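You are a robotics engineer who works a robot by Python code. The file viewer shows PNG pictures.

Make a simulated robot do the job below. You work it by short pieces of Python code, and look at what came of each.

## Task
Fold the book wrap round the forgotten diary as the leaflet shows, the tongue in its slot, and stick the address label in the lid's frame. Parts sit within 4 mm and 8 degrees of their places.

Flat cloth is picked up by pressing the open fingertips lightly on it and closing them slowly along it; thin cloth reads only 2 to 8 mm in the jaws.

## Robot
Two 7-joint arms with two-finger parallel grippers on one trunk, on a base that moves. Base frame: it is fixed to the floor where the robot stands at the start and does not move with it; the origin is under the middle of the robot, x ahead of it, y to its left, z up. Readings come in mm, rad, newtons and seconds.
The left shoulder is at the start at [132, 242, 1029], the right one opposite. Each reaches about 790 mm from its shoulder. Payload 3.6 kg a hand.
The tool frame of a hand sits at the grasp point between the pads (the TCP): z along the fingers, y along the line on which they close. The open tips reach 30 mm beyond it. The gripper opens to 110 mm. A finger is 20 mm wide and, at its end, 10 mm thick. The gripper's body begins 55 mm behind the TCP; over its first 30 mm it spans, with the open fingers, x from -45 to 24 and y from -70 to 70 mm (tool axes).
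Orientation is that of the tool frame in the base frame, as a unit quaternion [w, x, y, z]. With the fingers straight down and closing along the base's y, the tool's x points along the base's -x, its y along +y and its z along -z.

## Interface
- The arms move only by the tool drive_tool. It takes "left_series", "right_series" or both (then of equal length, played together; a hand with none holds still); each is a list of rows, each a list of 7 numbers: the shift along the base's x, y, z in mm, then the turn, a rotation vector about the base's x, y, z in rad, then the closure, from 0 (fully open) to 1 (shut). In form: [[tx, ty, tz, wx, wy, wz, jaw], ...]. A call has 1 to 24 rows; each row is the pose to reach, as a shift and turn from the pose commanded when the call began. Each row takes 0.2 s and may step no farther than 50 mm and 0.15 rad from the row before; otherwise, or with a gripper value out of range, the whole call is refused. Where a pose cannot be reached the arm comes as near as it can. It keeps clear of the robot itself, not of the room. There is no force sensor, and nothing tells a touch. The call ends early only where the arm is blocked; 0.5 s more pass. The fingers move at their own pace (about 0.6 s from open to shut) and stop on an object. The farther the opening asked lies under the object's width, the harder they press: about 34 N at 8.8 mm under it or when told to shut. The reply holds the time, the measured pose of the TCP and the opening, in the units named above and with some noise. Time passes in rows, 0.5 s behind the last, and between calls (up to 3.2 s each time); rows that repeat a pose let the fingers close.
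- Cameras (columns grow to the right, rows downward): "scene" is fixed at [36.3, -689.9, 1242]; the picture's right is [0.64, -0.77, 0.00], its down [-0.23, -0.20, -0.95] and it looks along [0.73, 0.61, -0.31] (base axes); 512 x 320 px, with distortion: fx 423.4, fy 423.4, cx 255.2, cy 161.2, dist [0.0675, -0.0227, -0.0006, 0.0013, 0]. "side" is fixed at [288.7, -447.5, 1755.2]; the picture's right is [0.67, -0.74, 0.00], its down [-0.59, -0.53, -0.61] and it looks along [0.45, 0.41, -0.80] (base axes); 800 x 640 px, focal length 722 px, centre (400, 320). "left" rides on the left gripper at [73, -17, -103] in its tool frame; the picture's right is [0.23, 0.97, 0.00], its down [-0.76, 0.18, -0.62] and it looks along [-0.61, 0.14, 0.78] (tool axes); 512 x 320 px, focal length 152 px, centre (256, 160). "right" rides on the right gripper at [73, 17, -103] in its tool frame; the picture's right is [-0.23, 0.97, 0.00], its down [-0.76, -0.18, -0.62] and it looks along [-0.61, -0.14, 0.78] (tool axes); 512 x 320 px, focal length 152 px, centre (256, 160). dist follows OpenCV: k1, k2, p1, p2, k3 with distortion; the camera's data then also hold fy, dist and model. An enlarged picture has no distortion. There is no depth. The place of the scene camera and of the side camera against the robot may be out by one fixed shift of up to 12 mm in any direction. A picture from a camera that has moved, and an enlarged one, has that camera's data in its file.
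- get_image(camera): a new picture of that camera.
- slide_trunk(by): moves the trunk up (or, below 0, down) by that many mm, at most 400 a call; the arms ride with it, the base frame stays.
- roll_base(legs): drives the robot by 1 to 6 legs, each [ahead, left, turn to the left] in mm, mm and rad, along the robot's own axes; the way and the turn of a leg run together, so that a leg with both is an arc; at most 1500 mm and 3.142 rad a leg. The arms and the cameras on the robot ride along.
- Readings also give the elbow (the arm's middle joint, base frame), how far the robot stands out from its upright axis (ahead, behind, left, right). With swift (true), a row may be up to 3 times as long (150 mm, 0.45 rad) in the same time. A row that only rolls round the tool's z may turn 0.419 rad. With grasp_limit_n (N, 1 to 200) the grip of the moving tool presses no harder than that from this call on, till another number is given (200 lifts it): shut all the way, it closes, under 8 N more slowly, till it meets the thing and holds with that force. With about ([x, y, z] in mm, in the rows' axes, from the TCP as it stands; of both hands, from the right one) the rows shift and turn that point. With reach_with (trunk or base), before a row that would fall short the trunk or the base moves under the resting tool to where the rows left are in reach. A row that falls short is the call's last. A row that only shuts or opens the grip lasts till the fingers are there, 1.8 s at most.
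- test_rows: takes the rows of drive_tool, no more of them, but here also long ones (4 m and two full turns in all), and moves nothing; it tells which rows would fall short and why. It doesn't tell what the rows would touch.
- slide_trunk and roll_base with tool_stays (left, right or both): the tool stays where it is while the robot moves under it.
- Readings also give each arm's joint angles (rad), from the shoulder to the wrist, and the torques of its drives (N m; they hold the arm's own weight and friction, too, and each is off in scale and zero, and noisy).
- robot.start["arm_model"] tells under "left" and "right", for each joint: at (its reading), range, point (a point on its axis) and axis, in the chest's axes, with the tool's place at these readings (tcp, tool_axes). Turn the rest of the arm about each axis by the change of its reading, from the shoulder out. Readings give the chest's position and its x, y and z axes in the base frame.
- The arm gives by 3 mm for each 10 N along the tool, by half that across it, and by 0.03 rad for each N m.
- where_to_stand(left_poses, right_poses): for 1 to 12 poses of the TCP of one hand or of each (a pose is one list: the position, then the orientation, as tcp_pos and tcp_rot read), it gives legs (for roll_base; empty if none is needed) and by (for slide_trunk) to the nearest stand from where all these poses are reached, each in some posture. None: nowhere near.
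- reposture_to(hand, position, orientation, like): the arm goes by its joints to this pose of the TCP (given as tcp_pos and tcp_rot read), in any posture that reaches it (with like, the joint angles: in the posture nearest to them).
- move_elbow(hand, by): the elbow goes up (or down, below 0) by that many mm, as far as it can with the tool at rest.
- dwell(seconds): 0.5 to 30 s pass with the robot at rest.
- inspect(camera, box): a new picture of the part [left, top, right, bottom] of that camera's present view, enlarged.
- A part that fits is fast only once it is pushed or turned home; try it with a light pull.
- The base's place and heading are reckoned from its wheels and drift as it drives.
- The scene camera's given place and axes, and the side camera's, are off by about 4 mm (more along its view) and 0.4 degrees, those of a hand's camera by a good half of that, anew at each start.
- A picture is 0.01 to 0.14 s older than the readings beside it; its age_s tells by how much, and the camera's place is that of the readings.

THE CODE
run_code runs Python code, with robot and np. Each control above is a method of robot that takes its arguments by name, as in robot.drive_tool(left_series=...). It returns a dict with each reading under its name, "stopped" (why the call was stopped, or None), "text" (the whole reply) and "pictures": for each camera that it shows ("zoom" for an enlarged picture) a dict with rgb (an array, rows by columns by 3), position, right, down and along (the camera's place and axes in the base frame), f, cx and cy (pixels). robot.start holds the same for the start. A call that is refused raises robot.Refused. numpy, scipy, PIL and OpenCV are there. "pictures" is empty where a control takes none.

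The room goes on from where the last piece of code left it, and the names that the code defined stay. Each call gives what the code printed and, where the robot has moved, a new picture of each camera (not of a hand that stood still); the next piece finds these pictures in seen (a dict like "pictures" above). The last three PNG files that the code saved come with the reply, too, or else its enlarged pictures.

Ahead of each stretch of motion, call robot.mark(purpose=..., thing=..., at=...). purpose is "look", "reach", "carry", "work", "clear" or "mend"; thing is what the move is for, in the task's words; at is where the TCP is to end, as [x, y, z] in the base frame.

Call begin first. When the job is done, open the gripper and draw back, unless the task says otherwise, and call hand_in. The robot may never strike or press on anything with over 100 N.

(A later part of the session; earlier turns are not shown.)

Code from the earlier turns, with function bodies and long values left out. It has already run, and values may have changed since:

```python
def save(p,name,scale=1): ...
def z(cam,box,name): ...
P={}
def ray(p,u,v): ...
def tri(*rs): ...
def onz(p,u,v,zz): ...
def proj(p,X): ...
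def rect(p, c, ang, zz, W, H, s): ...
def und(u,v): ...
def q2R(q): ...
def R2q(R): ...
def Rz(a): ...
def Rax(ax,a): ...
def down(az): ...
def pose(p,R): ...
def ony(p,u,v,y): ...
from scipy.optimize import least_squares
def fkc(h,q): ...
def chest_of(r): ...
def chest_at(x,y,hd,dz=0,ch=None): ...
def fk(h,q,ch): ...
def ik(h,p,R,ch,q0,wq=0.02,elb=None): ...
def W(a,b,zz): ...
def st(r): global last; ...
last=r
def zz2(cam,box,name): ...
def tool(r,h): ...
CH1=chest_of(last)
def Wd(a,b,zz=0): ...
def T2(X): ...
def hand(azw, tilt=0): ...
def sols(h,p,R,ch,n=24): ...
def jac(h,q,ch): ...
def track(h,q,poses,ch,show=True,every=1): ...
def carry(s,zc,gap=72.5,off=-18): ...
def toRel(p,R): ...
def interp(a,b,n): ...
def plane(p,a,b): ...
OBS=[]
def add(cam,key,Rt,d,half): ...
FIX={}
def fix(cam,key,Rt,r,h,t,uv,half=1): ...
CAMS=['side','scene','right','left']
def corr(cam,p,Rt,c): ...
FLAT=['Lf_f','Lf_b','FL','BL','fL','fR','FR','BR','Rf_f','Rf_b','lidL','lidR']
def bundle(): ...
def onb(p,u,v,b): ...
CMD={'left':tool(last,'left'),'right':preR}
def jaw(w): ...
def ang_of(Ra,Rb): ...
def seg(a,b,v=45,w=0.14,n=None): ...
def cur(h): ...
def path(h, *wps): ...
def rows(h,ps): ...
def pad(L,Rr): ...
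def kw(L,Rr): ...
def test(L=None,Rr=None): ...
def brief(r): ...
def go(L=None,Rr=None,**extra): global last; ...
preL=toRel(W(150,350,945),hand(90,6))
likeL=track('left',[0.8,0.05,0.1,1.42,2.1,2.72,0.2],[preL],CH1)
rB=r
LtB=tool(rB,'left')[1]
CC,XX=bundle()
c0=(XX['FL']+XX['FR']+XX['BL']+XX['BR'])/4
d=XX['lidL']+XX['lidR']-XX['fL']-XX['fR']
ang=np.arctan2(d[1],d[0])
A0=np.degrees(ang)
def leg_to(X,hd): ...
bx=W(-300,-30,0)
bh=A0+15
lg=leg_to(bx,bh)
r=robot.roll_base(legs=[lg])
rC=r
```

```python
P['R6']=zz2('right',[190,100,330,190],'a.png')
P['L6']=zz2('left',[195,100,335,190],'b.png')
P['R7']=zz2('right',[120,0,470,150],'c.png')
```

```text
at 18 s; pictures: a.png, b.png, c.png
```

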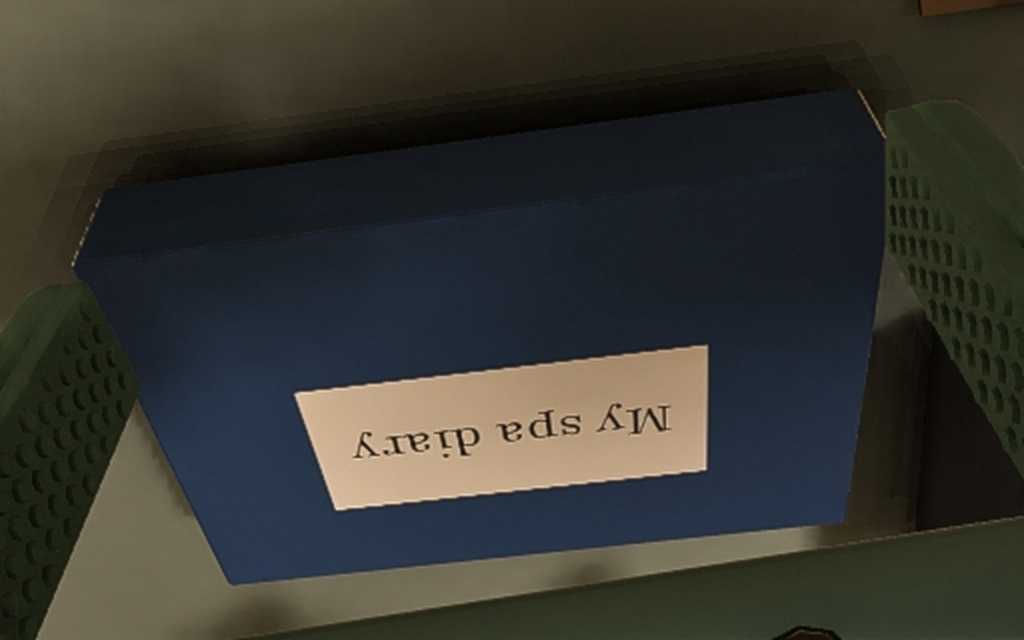

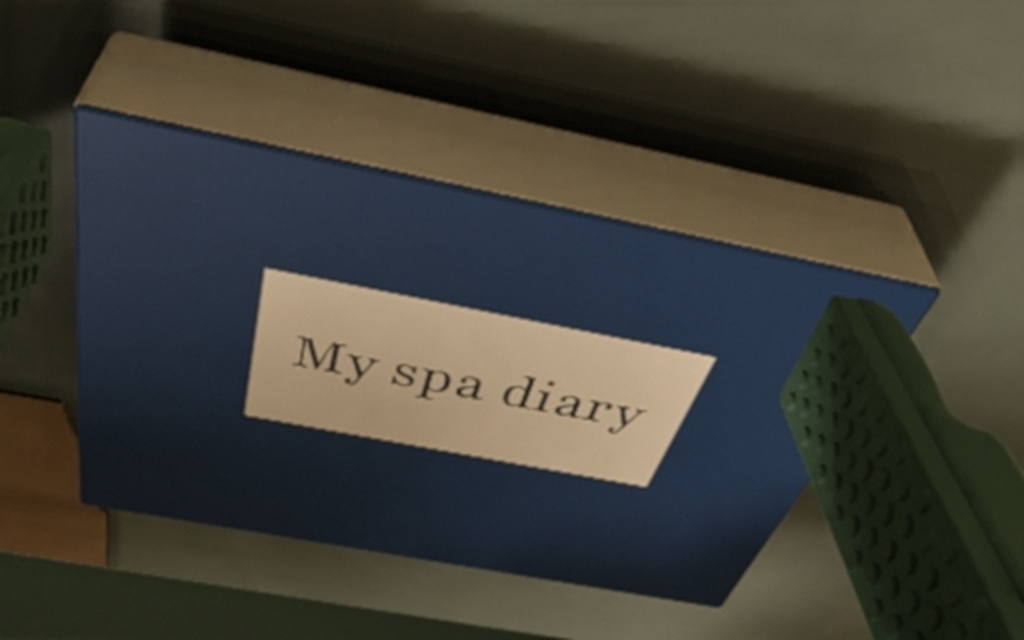

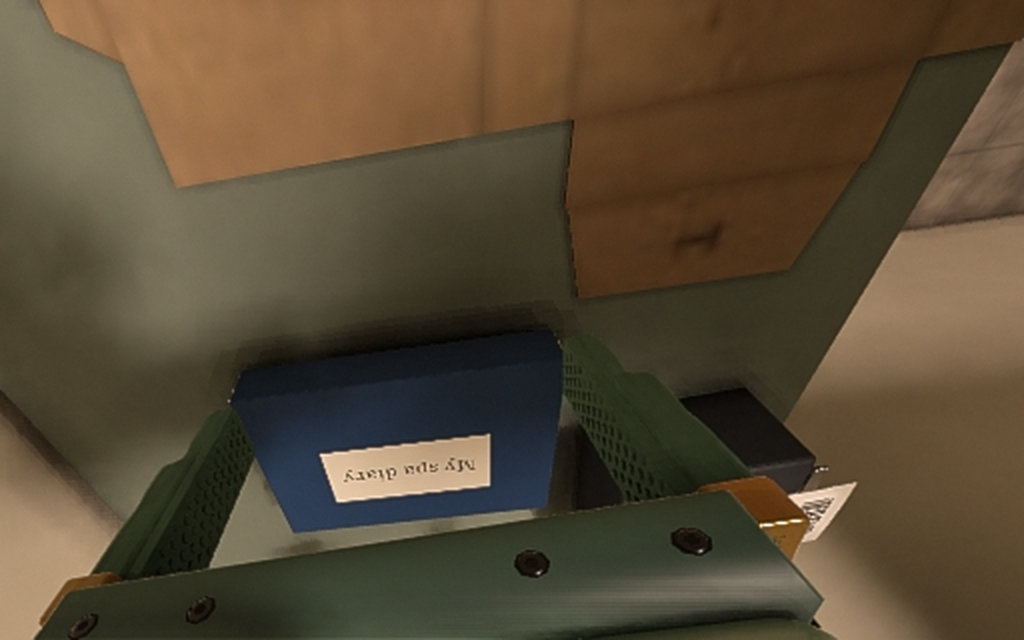

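```python
RtC=tool(rC,'right')[1];LtC=tool(rC,'left')[1]
for k in('R6','L6','R7'): P[k]['stand']=1
add('right','R6',RtC,{'l4':(336,511),'l1':(707,470),'l2':(708,345),'l3':(295,393),'d_fl':(232,584),'d_nl':(846,522),'d_fr':(74,270),'d_nr_b':(858,89),'d_fr_b':(104,190)},1)
add('left','L6',LtC,{'l1':(265,267),'l4':(717,357),'l3':(646,487),'l2':(244,415),'d_nl':(75,105),'d_fl':(941,289),'d_fr':(720,606),'d_nr':(82,502)},1)
add('right','R7',RtC,{'lidL':(177,188),'BL':(572,120),'Lf_b':(579,298),'Lf_f':(790,269),'FL':(918,61)},1)
def bundle():
    names=sorted({o[3] for o in OBS if o[3] not in FIX})
    X0=np.array([tri(*[ray(o[1],*o[4]) for o in OBS if o[3]==n])[0] for n in names])
    def f(v):
        C=v[:24].reshape(4,6);sh=v[24:27];od=v[28:31];X=dict(zip(names,v[31:].reshape(-1,3)));e=[]
        for cam,p,Rt,n,uv in OBS:
            c=C[CAMS.index(cam)].copy()
            if Rt is None: c[:3]+=sh
            o,d=ray(corr(cam,p,Rt,c),*uv);Y=FIX.get(n,X.get(n))
            if p.get('stand'): M=Rz(od[2]);o=M@(o-c0)+c0+[od[0],od[1],0];d=M@d
            e.append(np.cross(Y-o,d)/(0.8 if n in FIX else 0.6))
        for i in range(4):
            s=1 if i<2 else 0.55
            e+= [C[i,:3]/(4*s),C[i,3:]/np.radians(0.4*s)]
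        e.append(sh/6);e.append([(X[n][2]-v[27])/0.2 for n in FLAT]);e.append(od/[10,10,1])
        return np.concatenate(e)
    s=least_squares(f,np.concatenate([np.zeros(27),[802,0,0,0],X0.ravel()]),x_scale='jac')
    C=s.x[:24].reshape(4,6).copy();C[:2,:3]+=s.x[24:27]
    print('rms',np.sqrt(np.mean(s.fun**2)),'z',s.x[27],'sd z',np.sqrt(np.linalg.inv(s.jac.T@s.jac)[27,27]),'odo',np.array2string(s.x[28:31],precision=2))
    for i in range(4): print(CAMS[i],C[i,:3],np.array2string(np.degrees(C[i,3:]),precision=2))
    return dict(zip(CAMS,C)),dict(zip(names,s.x[31:].reshape(-1,3))),s.x[28:31]
CC,XX,OD=bundle()
cT=c0.copy()
def w2o(X): return Rz(-OD[2])@(X-cT-[OD[0],OD[1],0])+cT   # true world -> odometry frame
XO={k:w2o(v) for k,v in XX.items()}
c0=(XO['FL']+XO['FR']+XO['BL']+XO['BR'])/4
d=XO['lidL']+XO['lidR']-XO['fL']-XO['fR'];ang=np.arctan2(d[1],d[0]);A0=np.degrees(ang);Rw=Rz(A0);print(c0,A0)
for k,v in XO.items(): print(k,T2(v))
```

```text
rms 0.5383782190375185 z 801.7488112546913 sd z 0.49345170081436107 odo [-5.53  1.18 -0.05]
side [ 7.4 -0.2 -3.7] [-0.21 -0.01 -0.1 ]
scene [ 4.4  0.2 -0.7] [-0.05  0.34  0.11]
right [ 2.2 -0.1 -0.6] [ 0.04 -0.14 -0.23]
left [ 4.7 -1.4 -1.4] [-0.09 -0.2  -0.09]
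[712.5 116.5 801.8] -5.637186765445386
BL [ 72.3  99.9 801.7]
BR [ 72.4 -99.9 801.8]
FL [-71.7 100.  801.8]
FR [ -72.9 -100.1  801.8]
Lf_b [ 57.9 185.  801.7]
Lf_f [-57.9 185.4 801.8]
Rf_b [  57.2 -186.   801.7]
Rf_f [ -57.5 -185.8  801.8]
d_fl [264.1 318.5 846.1]
d_fr [263.7 196.  846.3]
d_fr_b [263.4 195.5 814.5]
d_nl [ 75.9 318.4 846.6]
d_nr [ 76.3 196.  846.3]
d_nr_b [ 76.2 195.4 814.7]
fL [-110.2   99.4  801.9]
fR [-110.   -99.   801.6]
l1 [116.9 288.7 847.3]
l2 [116.6 242.1 847.4]
l3 [222.8 241.8 847.2]
l4 [223.5 288.5 846.8]
labBL [-16.3 359.6 875.3]
labBR [-12.3 299.7 875.8]
labFL [-105.6  353.4  872.8]
labFR [-100.8  294.   872.3]
lidL [260.9  99.2 801.7]
lidR [260.6 -98.8 801.7]
at 18 s; pictures: none, as the robot has not moved
```

```python
DCn=np.array([170.0,257.1]);HW=61.3;TL=4
def grip2(c,th,ztip,gap,off=-8,w=70):
    # both hands at the diary's long sides; gap: clearance of each inner tip edge
    out=[]
    for sgn in(1,-1):
        R=hand(90*sgn+th,TL);e=np.array([c[0],c[1],ztip])+Rz(th)@[off,sgn*(HW+gap),0]
        out.append((W(*e)-R@np.array([-10,0,30.]),R,jaw(w)))
    return out
def two(*gs):
    L=[];Rr=[];a=[cur('left'),cur('right')]
    for g in gs:
        n=g[2] if len(g)>2 else max(len(seg(a[0],g[0])),len(seg(a[1],g[1])))
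        L+=seg(a[0],g[0],n=n);Rr+=seg(a[1],g[1],n=n);a=g
    return L,Rr
gs=[grip2(DCn,0,865,14)+[2],grip2(DCn,0,823,7)+[1],grip2(DCn,0,823,-3.5)+[1],grip2(DCn,0,850,-3.5)+[1]]
for s in np.linspace(0,1,9)[1:]: gs.append(grip2(DCn*(1-s),-90*s,850,-3.5)+[2])
gs.append(grip2([0,0],-90,810,-3.5)+[1])
L,Rr=two(*gs);print(len(L));r=robot.test_rows(**kw(L,Rr));print(r['text'])
ch=chest_of(last)
q=track('left',last['left_joint angles'],[(p,R) for p,R,j in L],ch,every=4);q=track('right',last['right_joint angles'],[(p,R) for p,R,j in Rr],ch,every=4)
```

```text
22
right hand would fall short: row 20, 21, 22 (row 20: the arm would meet the robot's body; short by 14.0 mm and 0.105 rad; another posture of the arm reaches the last pose; with reach_with the robot looks for a place from which the rows are in reach)
l 0 err 0.0 [ 0.79  0.17 -0.16  1.36  2.32  2.73  0.3 ] elb [-114.4  321.3 1010.9] wr [ 154.7  363.8 1108.9]
l 4 err 0.0 [ 0.74  0.02 -0.06  1.29  2.28  2.51  0.39] elb [-112.1  279.5  998. ] wr [ 162.   340.3 1068.8]
l 8 err 0.0 [ 0.69  0.04 -0.28  1.41  2.33  2.62  0.15] elb [-125.5  275.   986.1] wr [ 151.9  272.7 1068.8]
l 12 err 0.0 [ 0.67  0.03 -0.51  1.5   2.39  2.68 -0.03] elb [-128.7  263.5  981.4] wr [ 138.1  193.  1068.8]
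l 16 err 0.0 [ 0.68 -0.03 -0.73  1.53  2.44  2.7  -0.18] elb [-124.4  238.7  981.5] wr [ 116.3  103.5 1068.8]
l 20 err 0.0 [ 0.68 -0.15 -0.94  1.51  2.48  2.67 -0.31] elb [-119.   197.9  985.8] wr [  83.2    8.  1068.8]
l 21 err 0.0 [ 0.58 -0.2  -0.87  1.43  2.46  2.49 -0.29] elb [-142.7  179.7  971.1] wr [  83.2    8.  1028.8]
r 0 err 0.0 [ 1.36 -0.01 -1.47  1.16  1.79 -1.74  0.34] elb [  91.7 -139.4 1136. ] wr [ 162.8  140.6 1116.1]
r 4 err 0.0 [ 1.28 -0.18 -1.48  0.85  1.68 -1.64  0.22] elb [  61.7  -93.  1118.6] wr [ 162.   174.  1068.8]
r 8 err 0.0 [ 1.28  0.08 -1.6   1.46  1.66 -1.69  1.01] elb [  90.3 -167.7 1108.3] wr [  88.3  119.1 1068.8]
r 12 err 0.0 [ 1.29  0.18 -1.71  1.81  1.62 -1.74  1.69] elb [  98.1 -200.6 1109.1] wr [  20.6   75.4 1068.8]
r 16 err 0.0 [ 1.3   0.22 -1.81  2.05  1.58 -1.8   2.34] elb [  99.9 -211.7 1109.6] wr [ -37.3   39.8 1068.8]
r 20 err 0.0 [ 1.3   0.22 -1.9   2.22  1.57 -1.86  2.94] elb [  99.4 -213.4 1107.9] wr [ -83.1    8.  1068.9]
r 21 err 0.0 [ 1.2   0.23 -1.94  2.13  1.44 -1.81  2.86] elb [  86.3 -221.2 1079.6] wr [ -83.1    8.  1028.8]
at 18 s; pictures: scene, side
```

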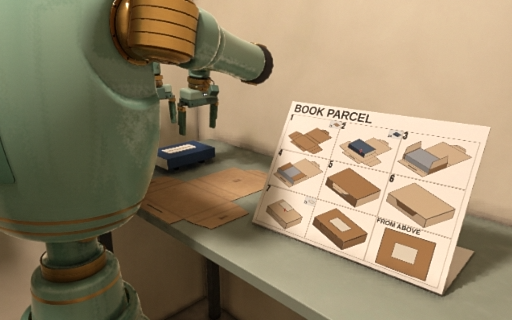

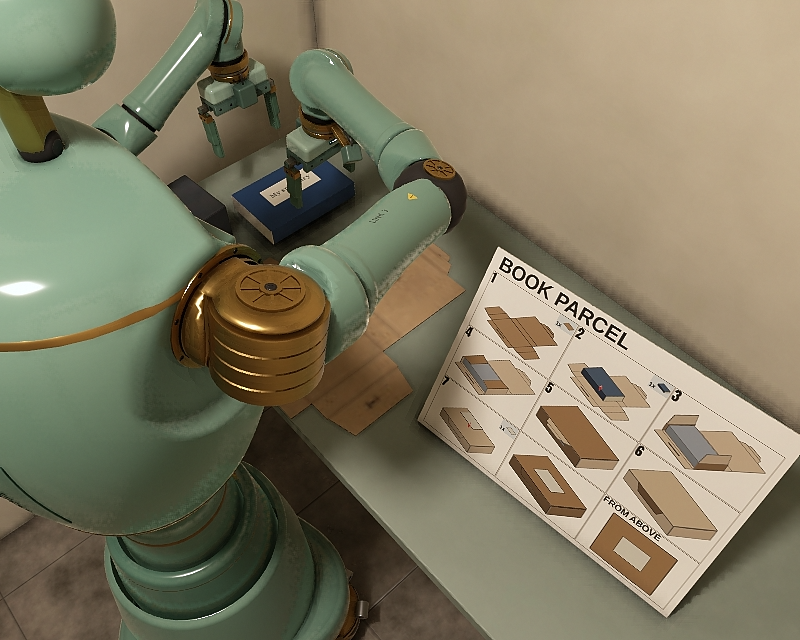

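```python
g=grip2(DCn,0,823,6)
robot.mark(purpose='reach',thing='diary',at=[float(v) for v in g[1][0]])
L,Rr=two(grip2(DCn,0,865,14)+[3],g+[2]);r=go(L,Rr)
P['R8']=zz2('right',[170,90,350,202],'a.png')
P['L8']=zz2('left',[170,90,350,202],'b.png')
P['c8']=zz2('scene',[135,110,235,180],'c.png')
```

```text
left tcp [162.6 334.8 853.8] dev [ 0.6 -1.7  1.6] rot dev 0.2 w 70.0 [ 0.72 -0.02  0.03  1.22  2.3   2.35  0.43] elb [-115.4  265.9  996.5]
right tcp [162.  179.1 852.6] dev [0.  1.4 0.4] rot dev 0.3 w 70.0 [ 1.24 -0.17 -1.49  0.83  1.63 -1.58  0.18] elb [  54.8  -98.8 1107.2]
at 19 s; pictures: scene, right, left, side, a.png, b.png, c.png
```

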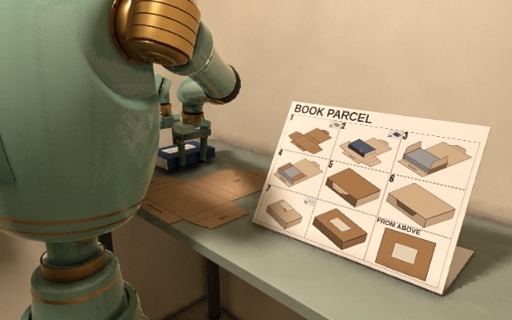

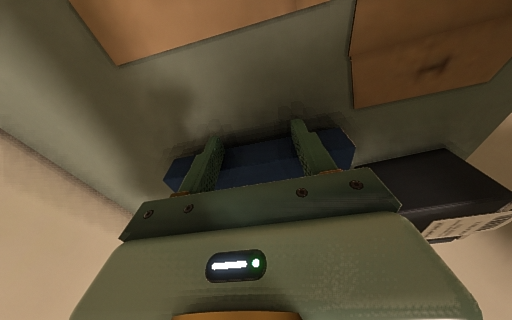

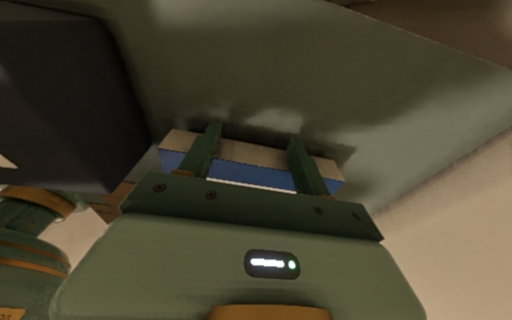

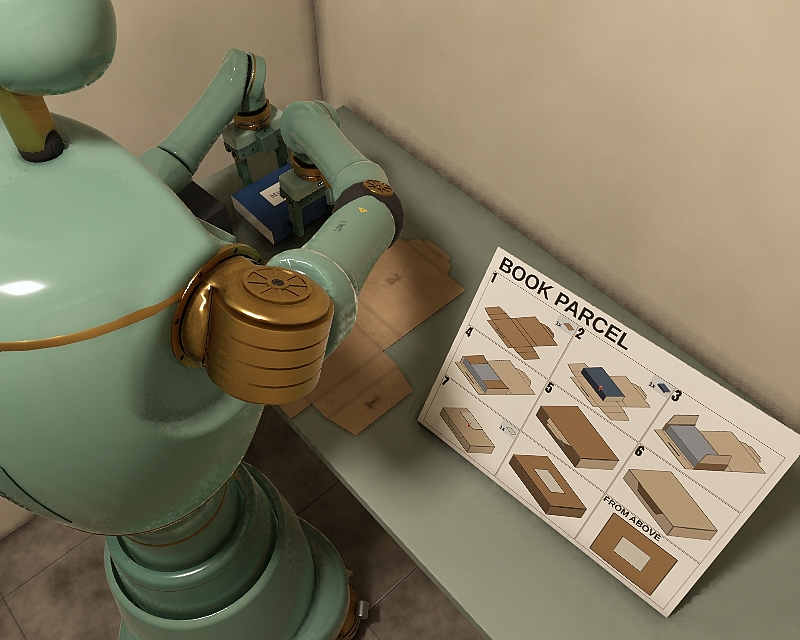

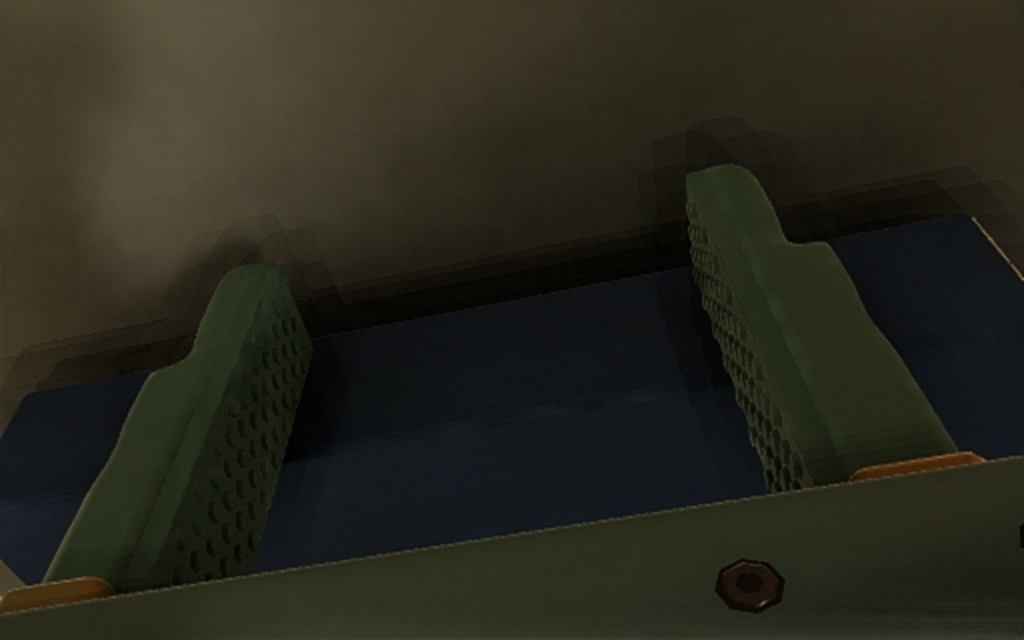

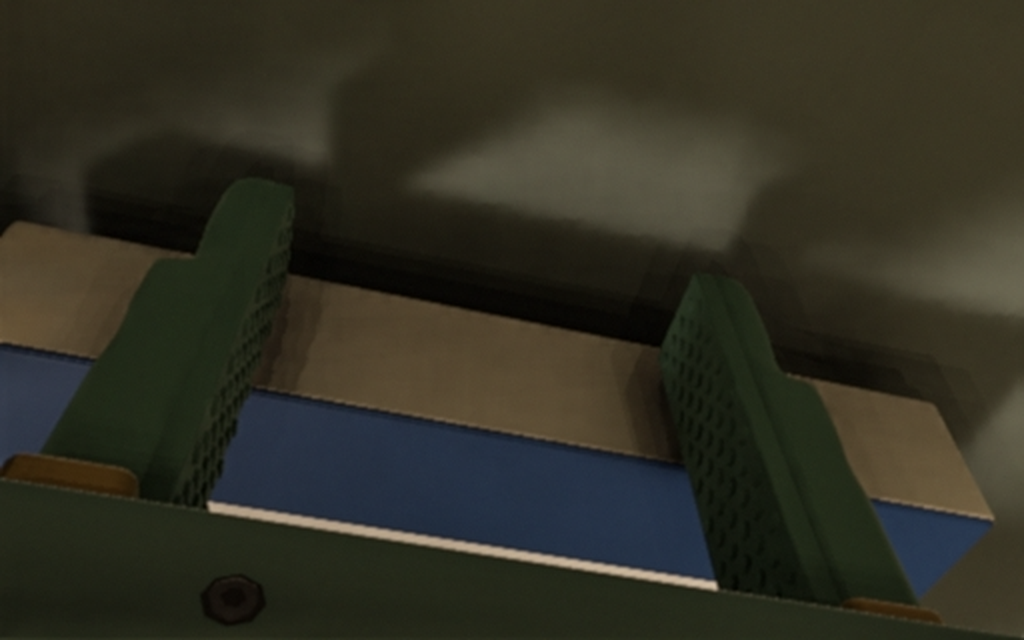

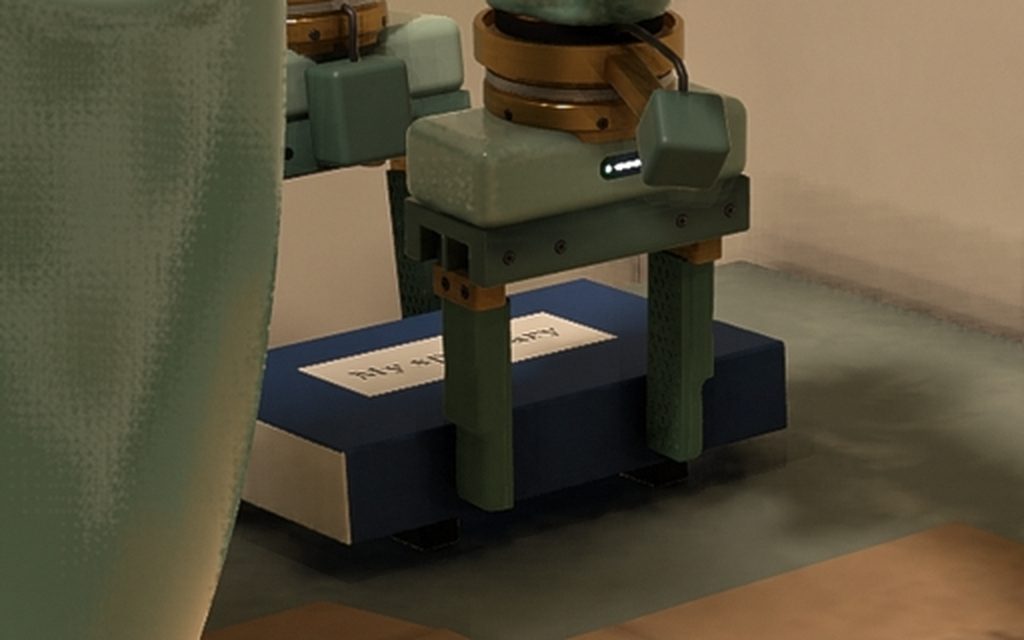

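```python
t0=[np.array(last[h+'_joint torques']) for h in('left','right')]
def wrench(h,r,tq0):
    p,R,pts,J=jac(h,np.array(r[h+'_joint angles']),chest_of(r));dt=np.array(r[h+'_joint torques'])-tq0
    F=np.linalg.lstsq(J[:3].T/1000,dt,rcond=None)[0];return Rw.T@F
g=grip2(DCn,0,823,-3)
robot.mark(purpose='reach',thing='diary',at=[float(v) for v in g[1][0]])
L,Rr=two(g+[3]);r=go(L,Rr)
print(wrench('left',r,t0[0]),wrench('right',r,t0[1]))
for h in('left','right'):
    p,R=tool(r,h);print(h,'tip edge',T2(p+R@[-10,0,30]))
```

```text
left tcp [160.4 331.3 852.4] dev [-1.6  3.8  0.2] rot dev 1.1 w 70.0 [ 0.72 -0.01 -0.01  1.23  2.31  2.35  0.46] elb [-113.2  271.   994.3]
right tcp [165.1 184.2 850.4] dev [ 3.1 -2.5 -1.8] rot dev 0.8 w 70.0 [ 1.24 -0.21 -1.49  0.75  1.63 -1.58  0.14] elb [  50.6  -86.8 1107.4]
[  2.1 -15.6  -0.2] [ 1.9 15.7 -1.1]
left tip edge [160.4 319.8 822.9]
right tip edge [165.  195.9 821. ]
at 20 s; pictures: scene, right, left, side
```

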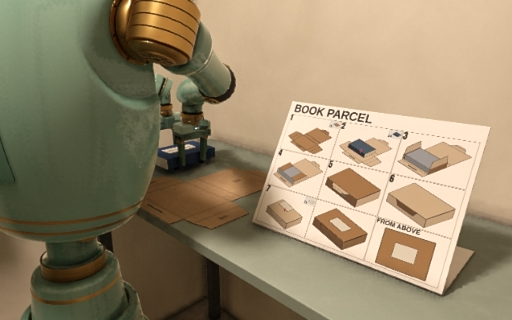

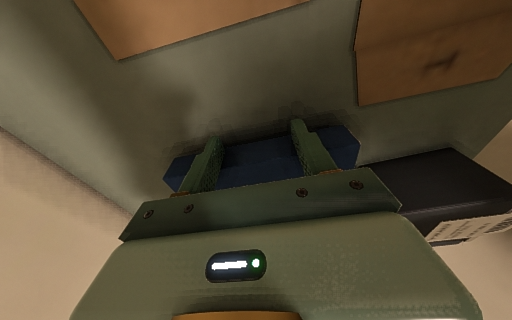

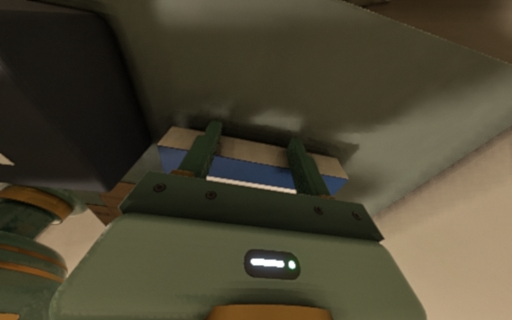

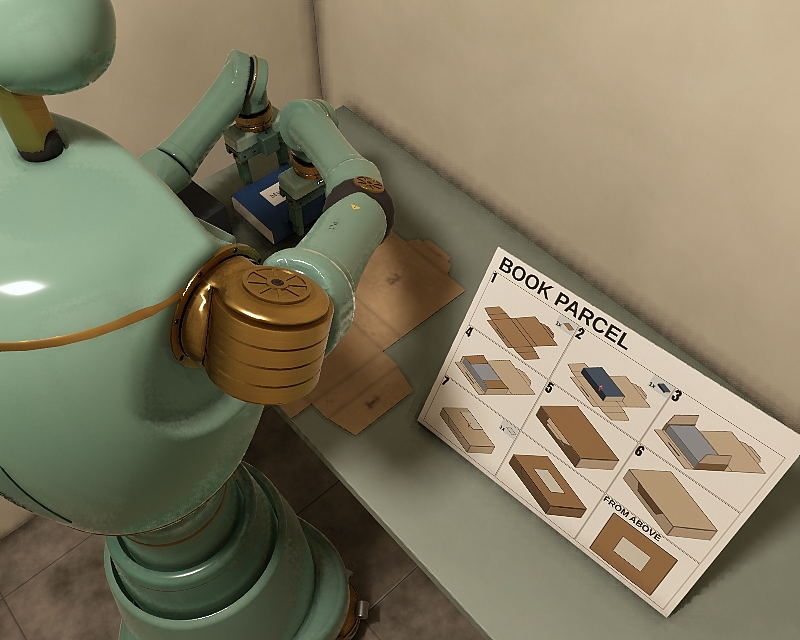

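```python
g=grip2(DCn,0,848,-4.2)
robot.mark(purpose='carry',thing='diary',at=[float(v) for v in grip2([0,0],-90,810,-4)[1][0]])
L,Rr=two(grip2(DCn,0,824,-4.2)+[1],g+[3]);r=go(L,Rr)
print(wrench('left',r,t0[0]),wrench('right',r,t0[1]))
P['c9']=zz2('scene',[135,110,235,180],'c.png')
```

```text
left tcp [162.4 324.2 878.1] dev [ 0.4 -2.   0.9] rot dev 0.4 w 70.1 [ 0.74  0.02 -0.06  1.29  2.28  2.5   0.41] elb [-111.1  276.4  997. ]
right tcp [162.4 187.5 878.5] dev [ 0.4 -0.5  1.3] rot dev 0.3 w 70.0 [ 1.27 -0.19 -1.47  0.83  1.67 -1.65  0.22] elb [  58.8  -86.9 1118.8]
[ 3.5 -0.2 -2.5] [-0.4 -0.   0. ]
at 22 s; pictures: scene, right, left, side, c.png
```

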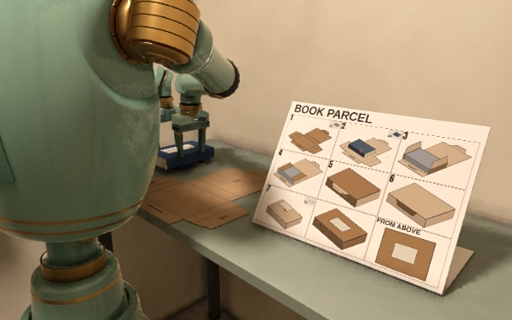

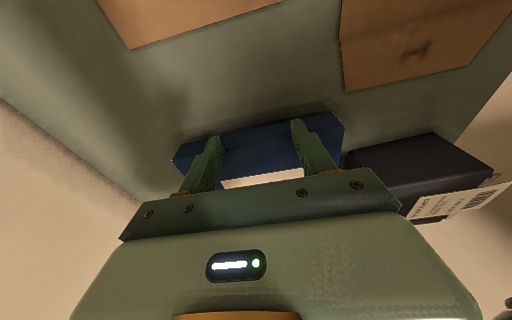

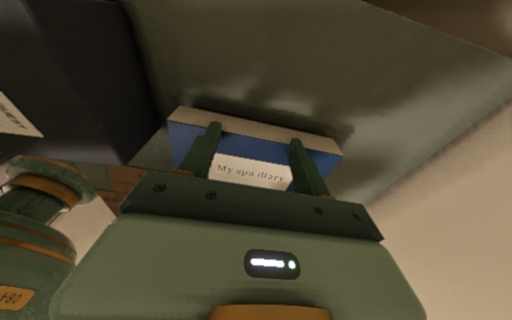

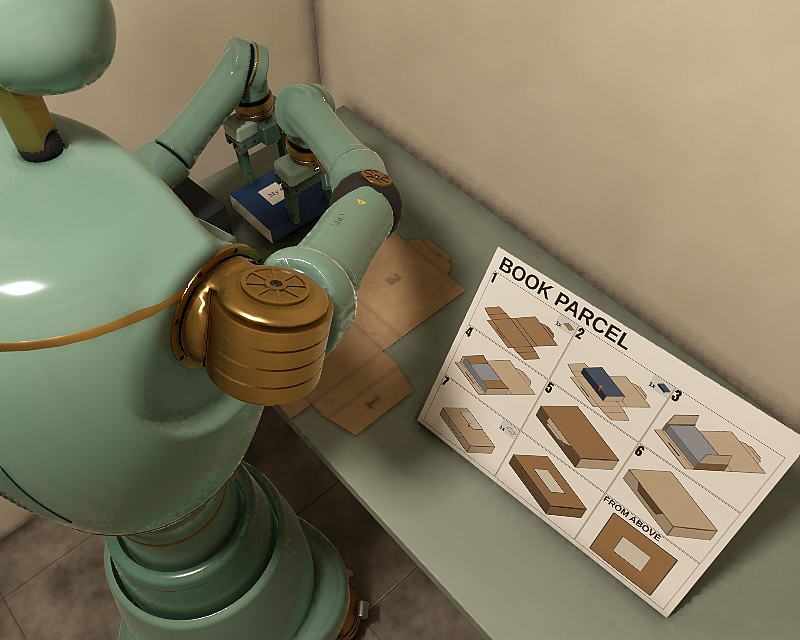

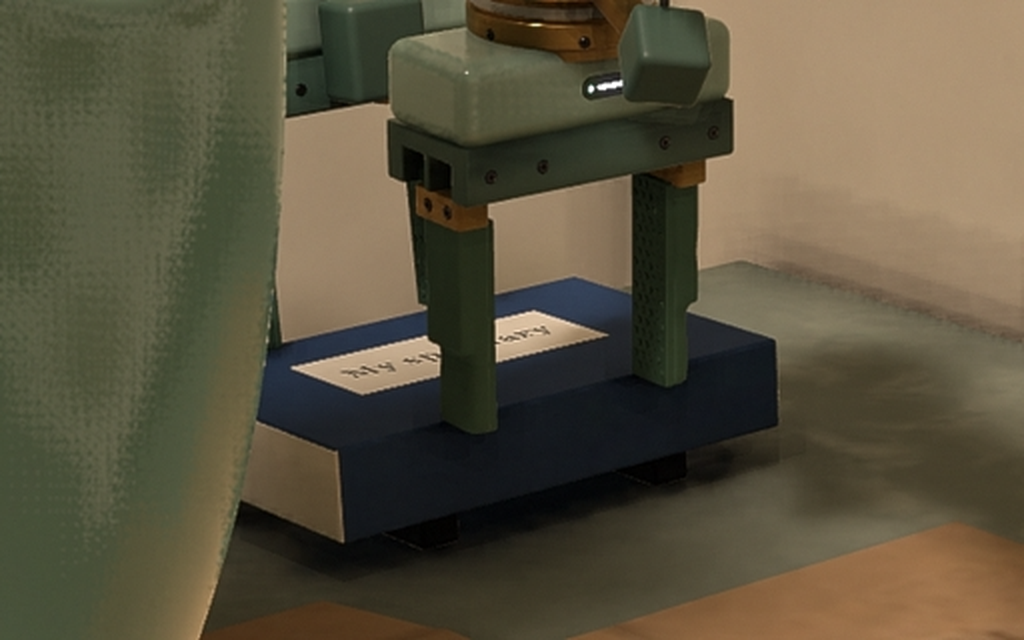

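```python
DCn=np.array([170.0,259.5])
robot.mark(purpose='mend',thing='diary',at=[float(v) for v in grip2(DCn,0,820,-9)[1][0]])
L,Rr=two(grip2(DCn,0,851,6,off=-2)+[2],grip2(DCn,0,819,5,off=-2)+[2],grip2(DCn,0,819,2,off=-2)+[1]);r=go(L,Rr)
t0=[np.array(last[h+'_joint torques']) for h in('left','right')]
L,Rr=two(grip2(DCn,0,819,-8.5,off=-2)+[3]);r=go(L,Rr)
print(wrench('left',r,t0[0]),wrench('right',r,t0[1]))
P['c10']=zz2('scene',[135,110,235,180],'a.png')
L,Rr=two(grip2(DCn,0,829,-8.5,off=-2)+[5]);r=go(L,Rr)
print(wrench('left',r,t0[0]),wrench('right',r,t0[1]))
P['c11']=zz2('scene',[135,110,235,180],'b.png')
```

```text
left tcp [168.4 334.6 847.5] dev [ 0.4 -0.3 -0.7] rot dev 0.3 w 70.0 [ 0.74 -0.03  0.04  1.17  2.31  2.3   0.46] elb [-108.9  266.2  998.5]
right tcp [168.2 185.5 847.5] dev [ 0.2  1.4 -0.7] rot dev 0.2 w 70.0 [ 1.23 -0.23 -1.46  0.71  1.61 -1.56  0.11] elb [  50.   -79.5 1107.8]
left tcp [168.5 333.3 849.5] dev [0.5 8.9 1.3] rot dev 2.1 w 70.0 [ 0.74 -0.04  0.03  1.19  2.29  2.3   0.46] elb [-106.8  261.8 1000.3]
right tcp [171.8 187.1 847. ] dev [ 3.8 -7.5 -1.2] rot dev 1.9 w 70.0 [ 1.23 -0.28 -1.46  0.61  1.61 -1.57  0.07] elb [  38.3  -68.4 1109.9]
[  7.9 -29.2  -2.2] [ 3.3 26.9 -3. ]
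left tcp [168.2 333.9 859.1] dev [0.2 9.6 0.9] rot dev 2.3 w 70.0 [ 0.74 -0.03  0.01  1.21  2.27  2.35  0.44] elb [-108.8  265.   999.5]
right tcp [173.1 186.  854.9] dev [ 5.1 -8.6 -3.3] rot dev 1.9 w 70.0 [ 1.24 -0.27 -1.46  0.65  1.62 -1.6   0.1 ] elb [  41.6  -72.4 1113.9]
[  4.1 -27.4   0.1] [ 3.9 26.8 -3.5]
at 26 s; pictures: scene, right, left, side, a.png, b.png
```

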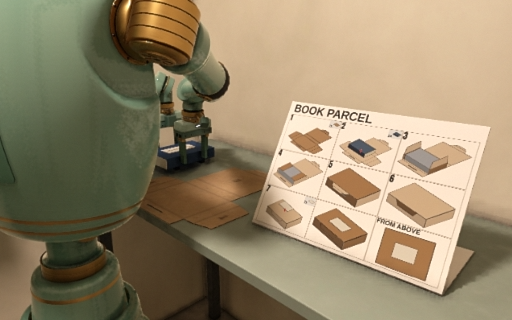

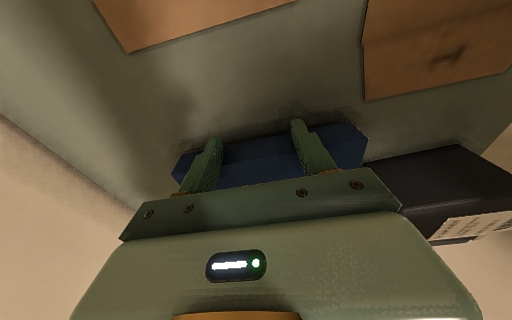

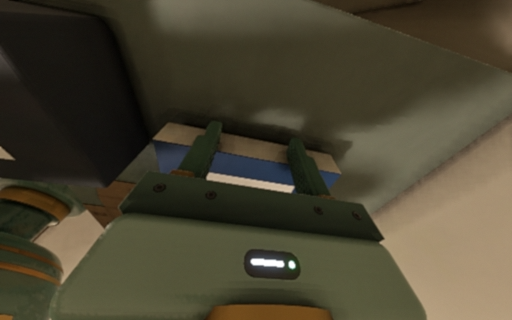

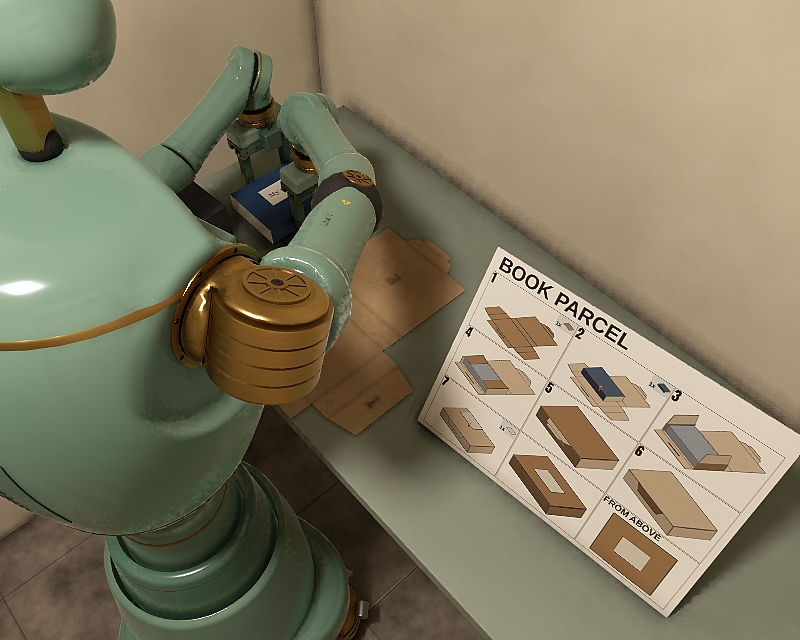

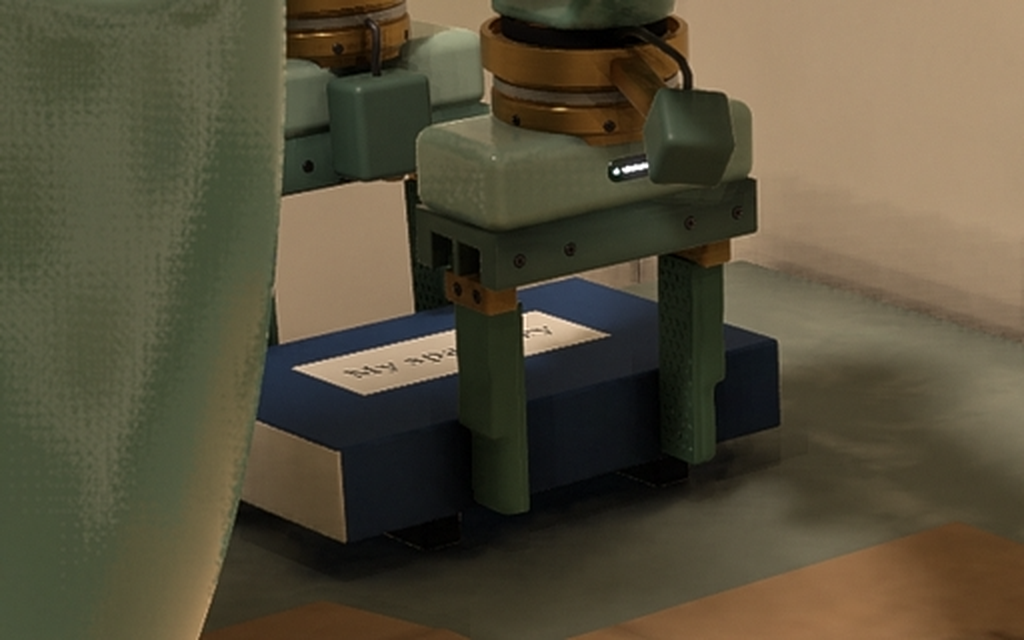

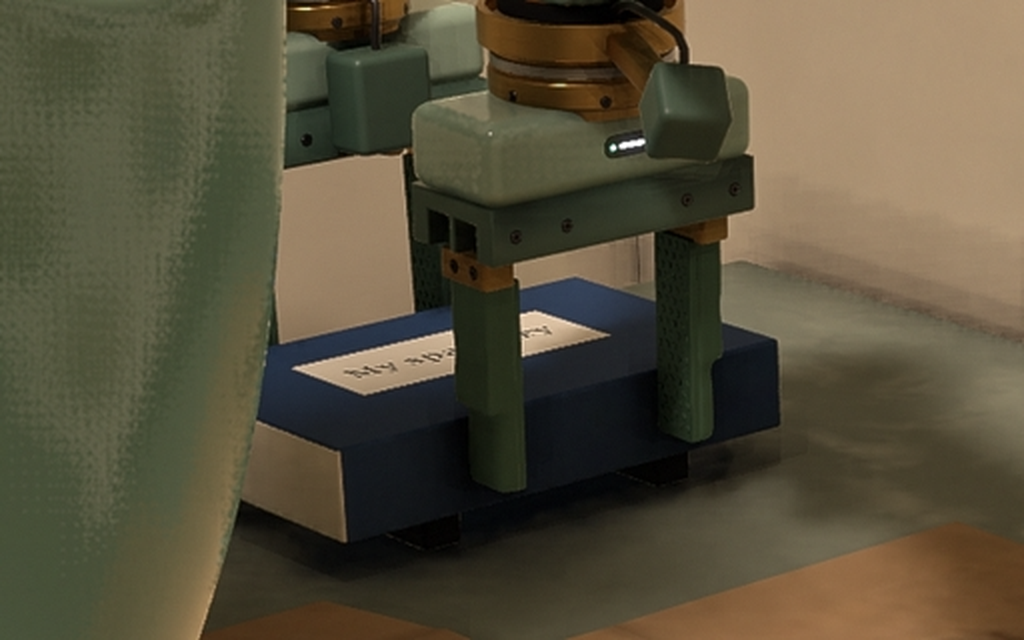

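```python
def padhand(out_az,tau,cam_az):
    # closing line along out_az (wrap frame, pointing away from the thing); wrist leans out by tau
    R=down(cam_az+A0);o=Rz(out_az+A0)[:,0]
    return Rax(np.cross([0,0,1],o),tau)@R, np.sign(R[:,1]@o)
def padpose(E,out_az,tau,cam_az,w):
    # E: wrap-frame place of the middle of the outer pad's end edge
    R,s=padhand(out_az,tau,cam_az)
    return (W(*E)-R@np.array([0,s*w/2,30.]),R,jaw(w))
def pgrip(c,th,ze,gap,tl=(18,24),w=(44,34),cams=(180,0)):
    out=[]
    for i,sgn in enumerate((1,-1)):
        e=np.array([c[0],c[1],ze])+Rz(th)@[0,sgn*(HW+gap),0]
        out.append(padpose(e,90*sgn+th,tl[i],cams[i]+th,w[i]))
    return out
chA=chest_of(last)
def chB_(a,b,hd=0):
    X=W(a,b,0);return chest_at(X[0],X[1],A0+hd,ch=(CH1[0]-[1,-1.2,0],CH1[1]))
for cams in[(180,0),(0,0)]:
  print('cams',cams)
  g0=pgrip(DCn,0,835.5,0,cams=cams)
  qs={}
  for i,h in enumerate(('left','right')):
    qs[h]=track(h,last[h+'_joint angles'],interp(tool(last,h),g0[i],10),chA,every=10)
  for B in[(-400,-45)]:
    c1=np.array(B)+(Rz(-15)[:2,:2]@(DCn-[-300,-30]));print(B,c1)
    for i,h in enumerate(('left','right')):
        ps=[pgrip(c1*(1-s),-15-75*s,860,0,cams=cams)[i][:2] for s in np.linspace(0,1,7)]+[pgrip([0,0],-90,823,0,cams=cams)[i][:2]]
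        track(h,qs[h],ps,chB_(*B),every=2)
```

```text
cams (180, 0)
l 0 err 0.0 [ 0.77 -0.04  0.04  1.18  2.23  2.38  0.56] elb [-102.1  263.6 1003.3] wr [ 172.7  341.8 1050. ]
l 9 err 0.0 [ 0.83 -0.2   0.41  1.15  2.03  2.5   1.69] elb [ -82.   229.1 1019.1] wr [ 170.   367.9 1051.5]
r 0 err 0.0 [ 1.24 -0.22 -1.46  0.74  1.59 -1.57 -0.03] elb [  50.5  -82.7 1109.3] wr [ 167.4  174.5 1045.9]
r 9 err 0.0 [ 1.18 -0.01 -1.41  1.05  1.53 -1.25 -1.52] elb [  72.7 -144.7 1088.4] wr [ 170.   124.2 1043.4]
(-400, -45) [128.9 113. ]
l 0 err 0.0 [ 0.82 -0.16  0.33  1.22  1.95  2.69  1.59] elb [-119.8  155.7 1018. ] wr [ 157.   217.7 1076. ]
l 2 err 0.0 [ 0.79 -0.01 -0.12  1.22  2.22  2.86  1.39] elb [-124.4  190.4 1009.5] wr [ 155.6  158.4 1076. ]
l 4 err 0.0 [ 0.83  0.04 -0.47  1.24  2.47  2.86  1.27] elb [-117.9  197.9 1015.9] wr [ 141.2   83.5 1076. ]
l 6 err 0.0 [ 0.88  0.01 -0.76  1.27  2.62  2.86  1.11] elb [-110.8  181.9 1024.1] wr [ 108.4    0.  1076. ]
l 7 err 0.0 [ 0.8  -0.05 -0.66  1.19  2.57  2.71  1.12] elb [-128.1  164.2 1008.3] wr [ 108.4    0.  1039. ]
r 0 err 0.0 [ 1.22  0.01 -1.4   1.12  1.55 -1.3  -1.45] elb [ -61.6 -259.8 1099.2] wr [  93.9  -17.7 1067.9]
r 2 err 0.0 [ 1.18  0.17 -1.52  1.6   1.26 -1.42 -0.57] elb [ -67.9 -309.4 1086.2] wr [  -1.   -28.3 1067.9]
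r 4 err 0.0 [ 1.12  0.17 -1.57  1.84  1.18 -1.79  0.22] elb [ -78.1 -309.  1068.4] wr [ -79.6  -19.5 1067.9]
r 6 err 0.0 [ 1.06  0.09 -1.62  1.93  1.33 -2.22  0.97] elb [ -88.7 -285.2 1051.1] wr [-135.3    0.  1067.9]
r 7 err 0.0 [ 1.    0.1  -1.66  1.85  1.18 -2.09  0.88] elb [-100.5 -287.3 1035.7] wr [-135.3    0.  1030.9]
cams (0, 0)
l 0 err 0.0 [ 0.74 -0.01 -0.01  1.23  2.33  2.35  0.31] elb [-110.8  271.2  997.1] wr [ 164.9  341.7 1050. ]
l 9 err 0.0 [ 0.79  0.15 -0.19  1.15  2.84  2.34 -0.94] elb [-112.2  317.4 1011. ] wr [ 170.   367.9 1051.5]
r 0 err 0.0 [ 1.24 -0.22 -1.46  0.74  1.59 -1.57 -0.03] elb [  50.5  -82.7 1109.3] wr [ 167.4  174.5 1045.9]
r 9 err 0.0 [ 1.18 -0.01 -1.41  1.05  1.53 -1.25 -1.52] elb [  72.7 -144.7 1088.4] wr [ 170.   124.2 1043.4]
(-400, -45) [128.9 113. ]
l 0 err 0.0 [ 0.81  0.19 -0.23  1.22  2.85  2.43 -0.94] elb [-124.3  251.2 1016. ] wr [ 157.   217.7 1076. ]
l 2 err 0.0 [ 0.84  0.18 -0.42  1.22  2.86  2.54 -1.28] elb [-116.6  240.8 1021.7] wr [ 155.6  158.4 1076. ]
l 4 err 0.0 [ 0.88  0.13 -0.63  1.24  2.86  2.64 -1.58] elb [-108.8  221.  1027.1] wr [ 141.2   83.5 1076. ]
l 6 err 0.0 [ 0.92  0.05 -0.85  1.27  2.86  2.7  -1.84] elb [-103.1  192.9 1032.5] wr [ 108.4    0.  1076. ]
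l 7 err 0.0 [ 0.85  0.01 -0.79  1.19  2.83  2.58 -1.83] elb [-117.4  179.8 1017.1] wr [ 108.4    0.  1039. ]
r 0 err 0.0 [ 1.22  0.01 -1.4   1.12  1.55 -1.3  -1.45] elb [ -61.6 -259.8 1099.2] wr [  93.9  -17.7 1067.9]
r 2 err 0.0 [ 1.18  0.17 -1.52  1.6   1.26 -1.42 -0.57] elb [ -67.9 -309.4 1086.2] wr [  -1.   -28.3 1067.9]
r 4 err 0.0 [ 1.12  0.17 -1.57  1.84  1.18 -1.79  0.22] elb [ -78.1 -309.  1068.4] wr [ -79.6  -19.5 1067.9]
r 6 err 0.0 [ 1.06  0.09 -1.62  1.93  1.33 -2.22  0.97] elb [ -88.7 -285.2 1051.1] wr [-135.3    0.  1067.9]
r 7 err 0.0 [ 1.    0.1  -1.66  1.85  1.18 -2.09  0.88] elb [-100.5 -287.3 1035.7] wr [-135.3    0.  1030.9]
at 26 s; pictures: none, as the robot has not moved
```

```python
TLS=(18,24);WS=(48,36)
def pg(c,th,ze,gap): return pgrip(c,th,ze,gap,tl=TLS,w=WS)
seq=[grip2(DCn,0,830,7,off=-2)+[1],grip2(DCn,0,862,22,off=-2)+[1],pg(DCn,0,858,26),pg(DCn,0,835,7)+[2]]
L,Rr=two(*seq);print(len(L));r=robot.test_rows(**kw(L,Rr));print(r['text'])
L2,Rr2=two(*seq[:2],pg(DCn,0,858,26)+[6],pg(DCn,0,835,7)+[1],pg(DCn,0,835,-1)+[1],pg(DCn,0,835,-7)+[1],pg(DCn,0,850,-7)+[1]);r=robot.test_rows(**kw(L2,Rr2));print(r['text'])
def lowest(ps):
    for p,R,j in ps:
        w=110*(1-j);c=[T2(p+R@[x,s*(w/2+t),30]) for x in(-10,10) for s in(-1,1) for t in(0,10)];c=np.array(c);print(c.min(0),c.max(0))
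lowest(L[::2]);lowest(Rr[::2])
```

```text
16
every row is in reach
every row is in reach
[123.  327.8 828.6] [213.  347.8 830. ]
[122.7 334.9 859.6] [212.7 366.  863.6]
[124.5 320.7 857.7] [210.2 370.7 866.7]
[129.2 309.  856.1] [205.5 372.7 869.6]
[136.3 300.2 855. ] [199.1 371.6 872.1]
[145.1 294.5 854.5] [191.6 367.5 874.1]
[154.9 291.9 854.6] [183.8 360.6 875.5]
[160.  282.1 843.4] [180.  346.8 864.4]
[123.  171.2 828.6] [213.  191.2 830. ]
[124.3 152.6 859.1] [213.3 183.4 863.8]
[128.7 147.5 856.5] [211.5 195.9 867.5]
[134.8 145.6 854.4] [207.  205.5 870.8]
[142.1 147.1 853.1] [200.5 211.9 873.5]
[149.6 151.7 852.8] [192.6 215.  875.4]
[156.8 158.8 853.3] [184.2 215.1 876.5]
[160.  172.6 842.4] [180.  223.7 865.2]
at 26 s; pictures: scene, side
```

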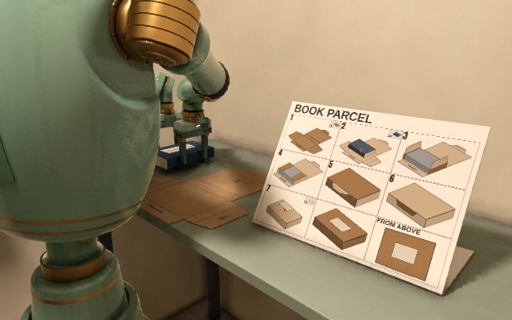

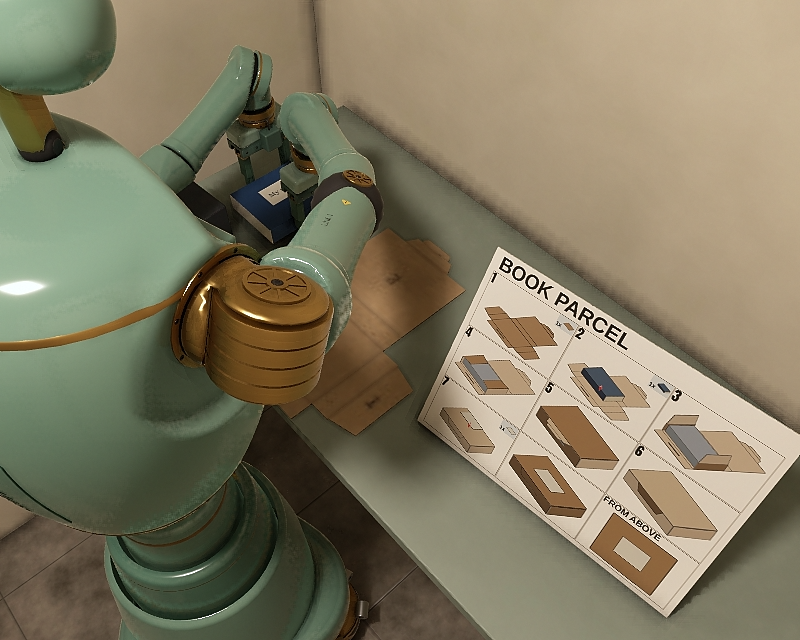

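```python
robot.mark(purpose='mend',thing='diary',at=[float(v) for v in pg(DCn,0,835,0)[1][0]])
seq=[grip2(DCn,0,830,7,off=-2)+[2],grip2(DCn,0,862,22,off=-2)+[2],pg(DCn,0,858,26),pg(DCn,0,835,6)+[3]]
L,Rr=two(*seq);r=go(L,Rr)
t0=[np.array(last[h+'_joint torques']) for h in('left','right')]
P['R9']=zz2('right',[150,40,370,200],'a.png')
P['L9']=zz2('left',[150,40,370,200],'b.png')
P['c12']=zz2('scene',[135,110,235,180],'c.png')
```

```text
left tcp [169.1 311.4 870.9] dev [-0.9 -1.8 -0. ] rot dev 0.1 w 47.9 [ 0.83 -0.2   0.42  1.15  2.01  2.5   1.68] elb [ -81.5  229.8 1019.9]
right tcp [170.3 197.  869.9] dev [0.3 0.6 0.2] rot dev 0.2 w 35.9 [ 1.16  0.   -1.37  1.08  1.5  -1.28 -1.51] elb [  71.  -149.7 1083.3]
at 30 s; pictures: scene, right, left, side, a.png, b.png, c.png
```

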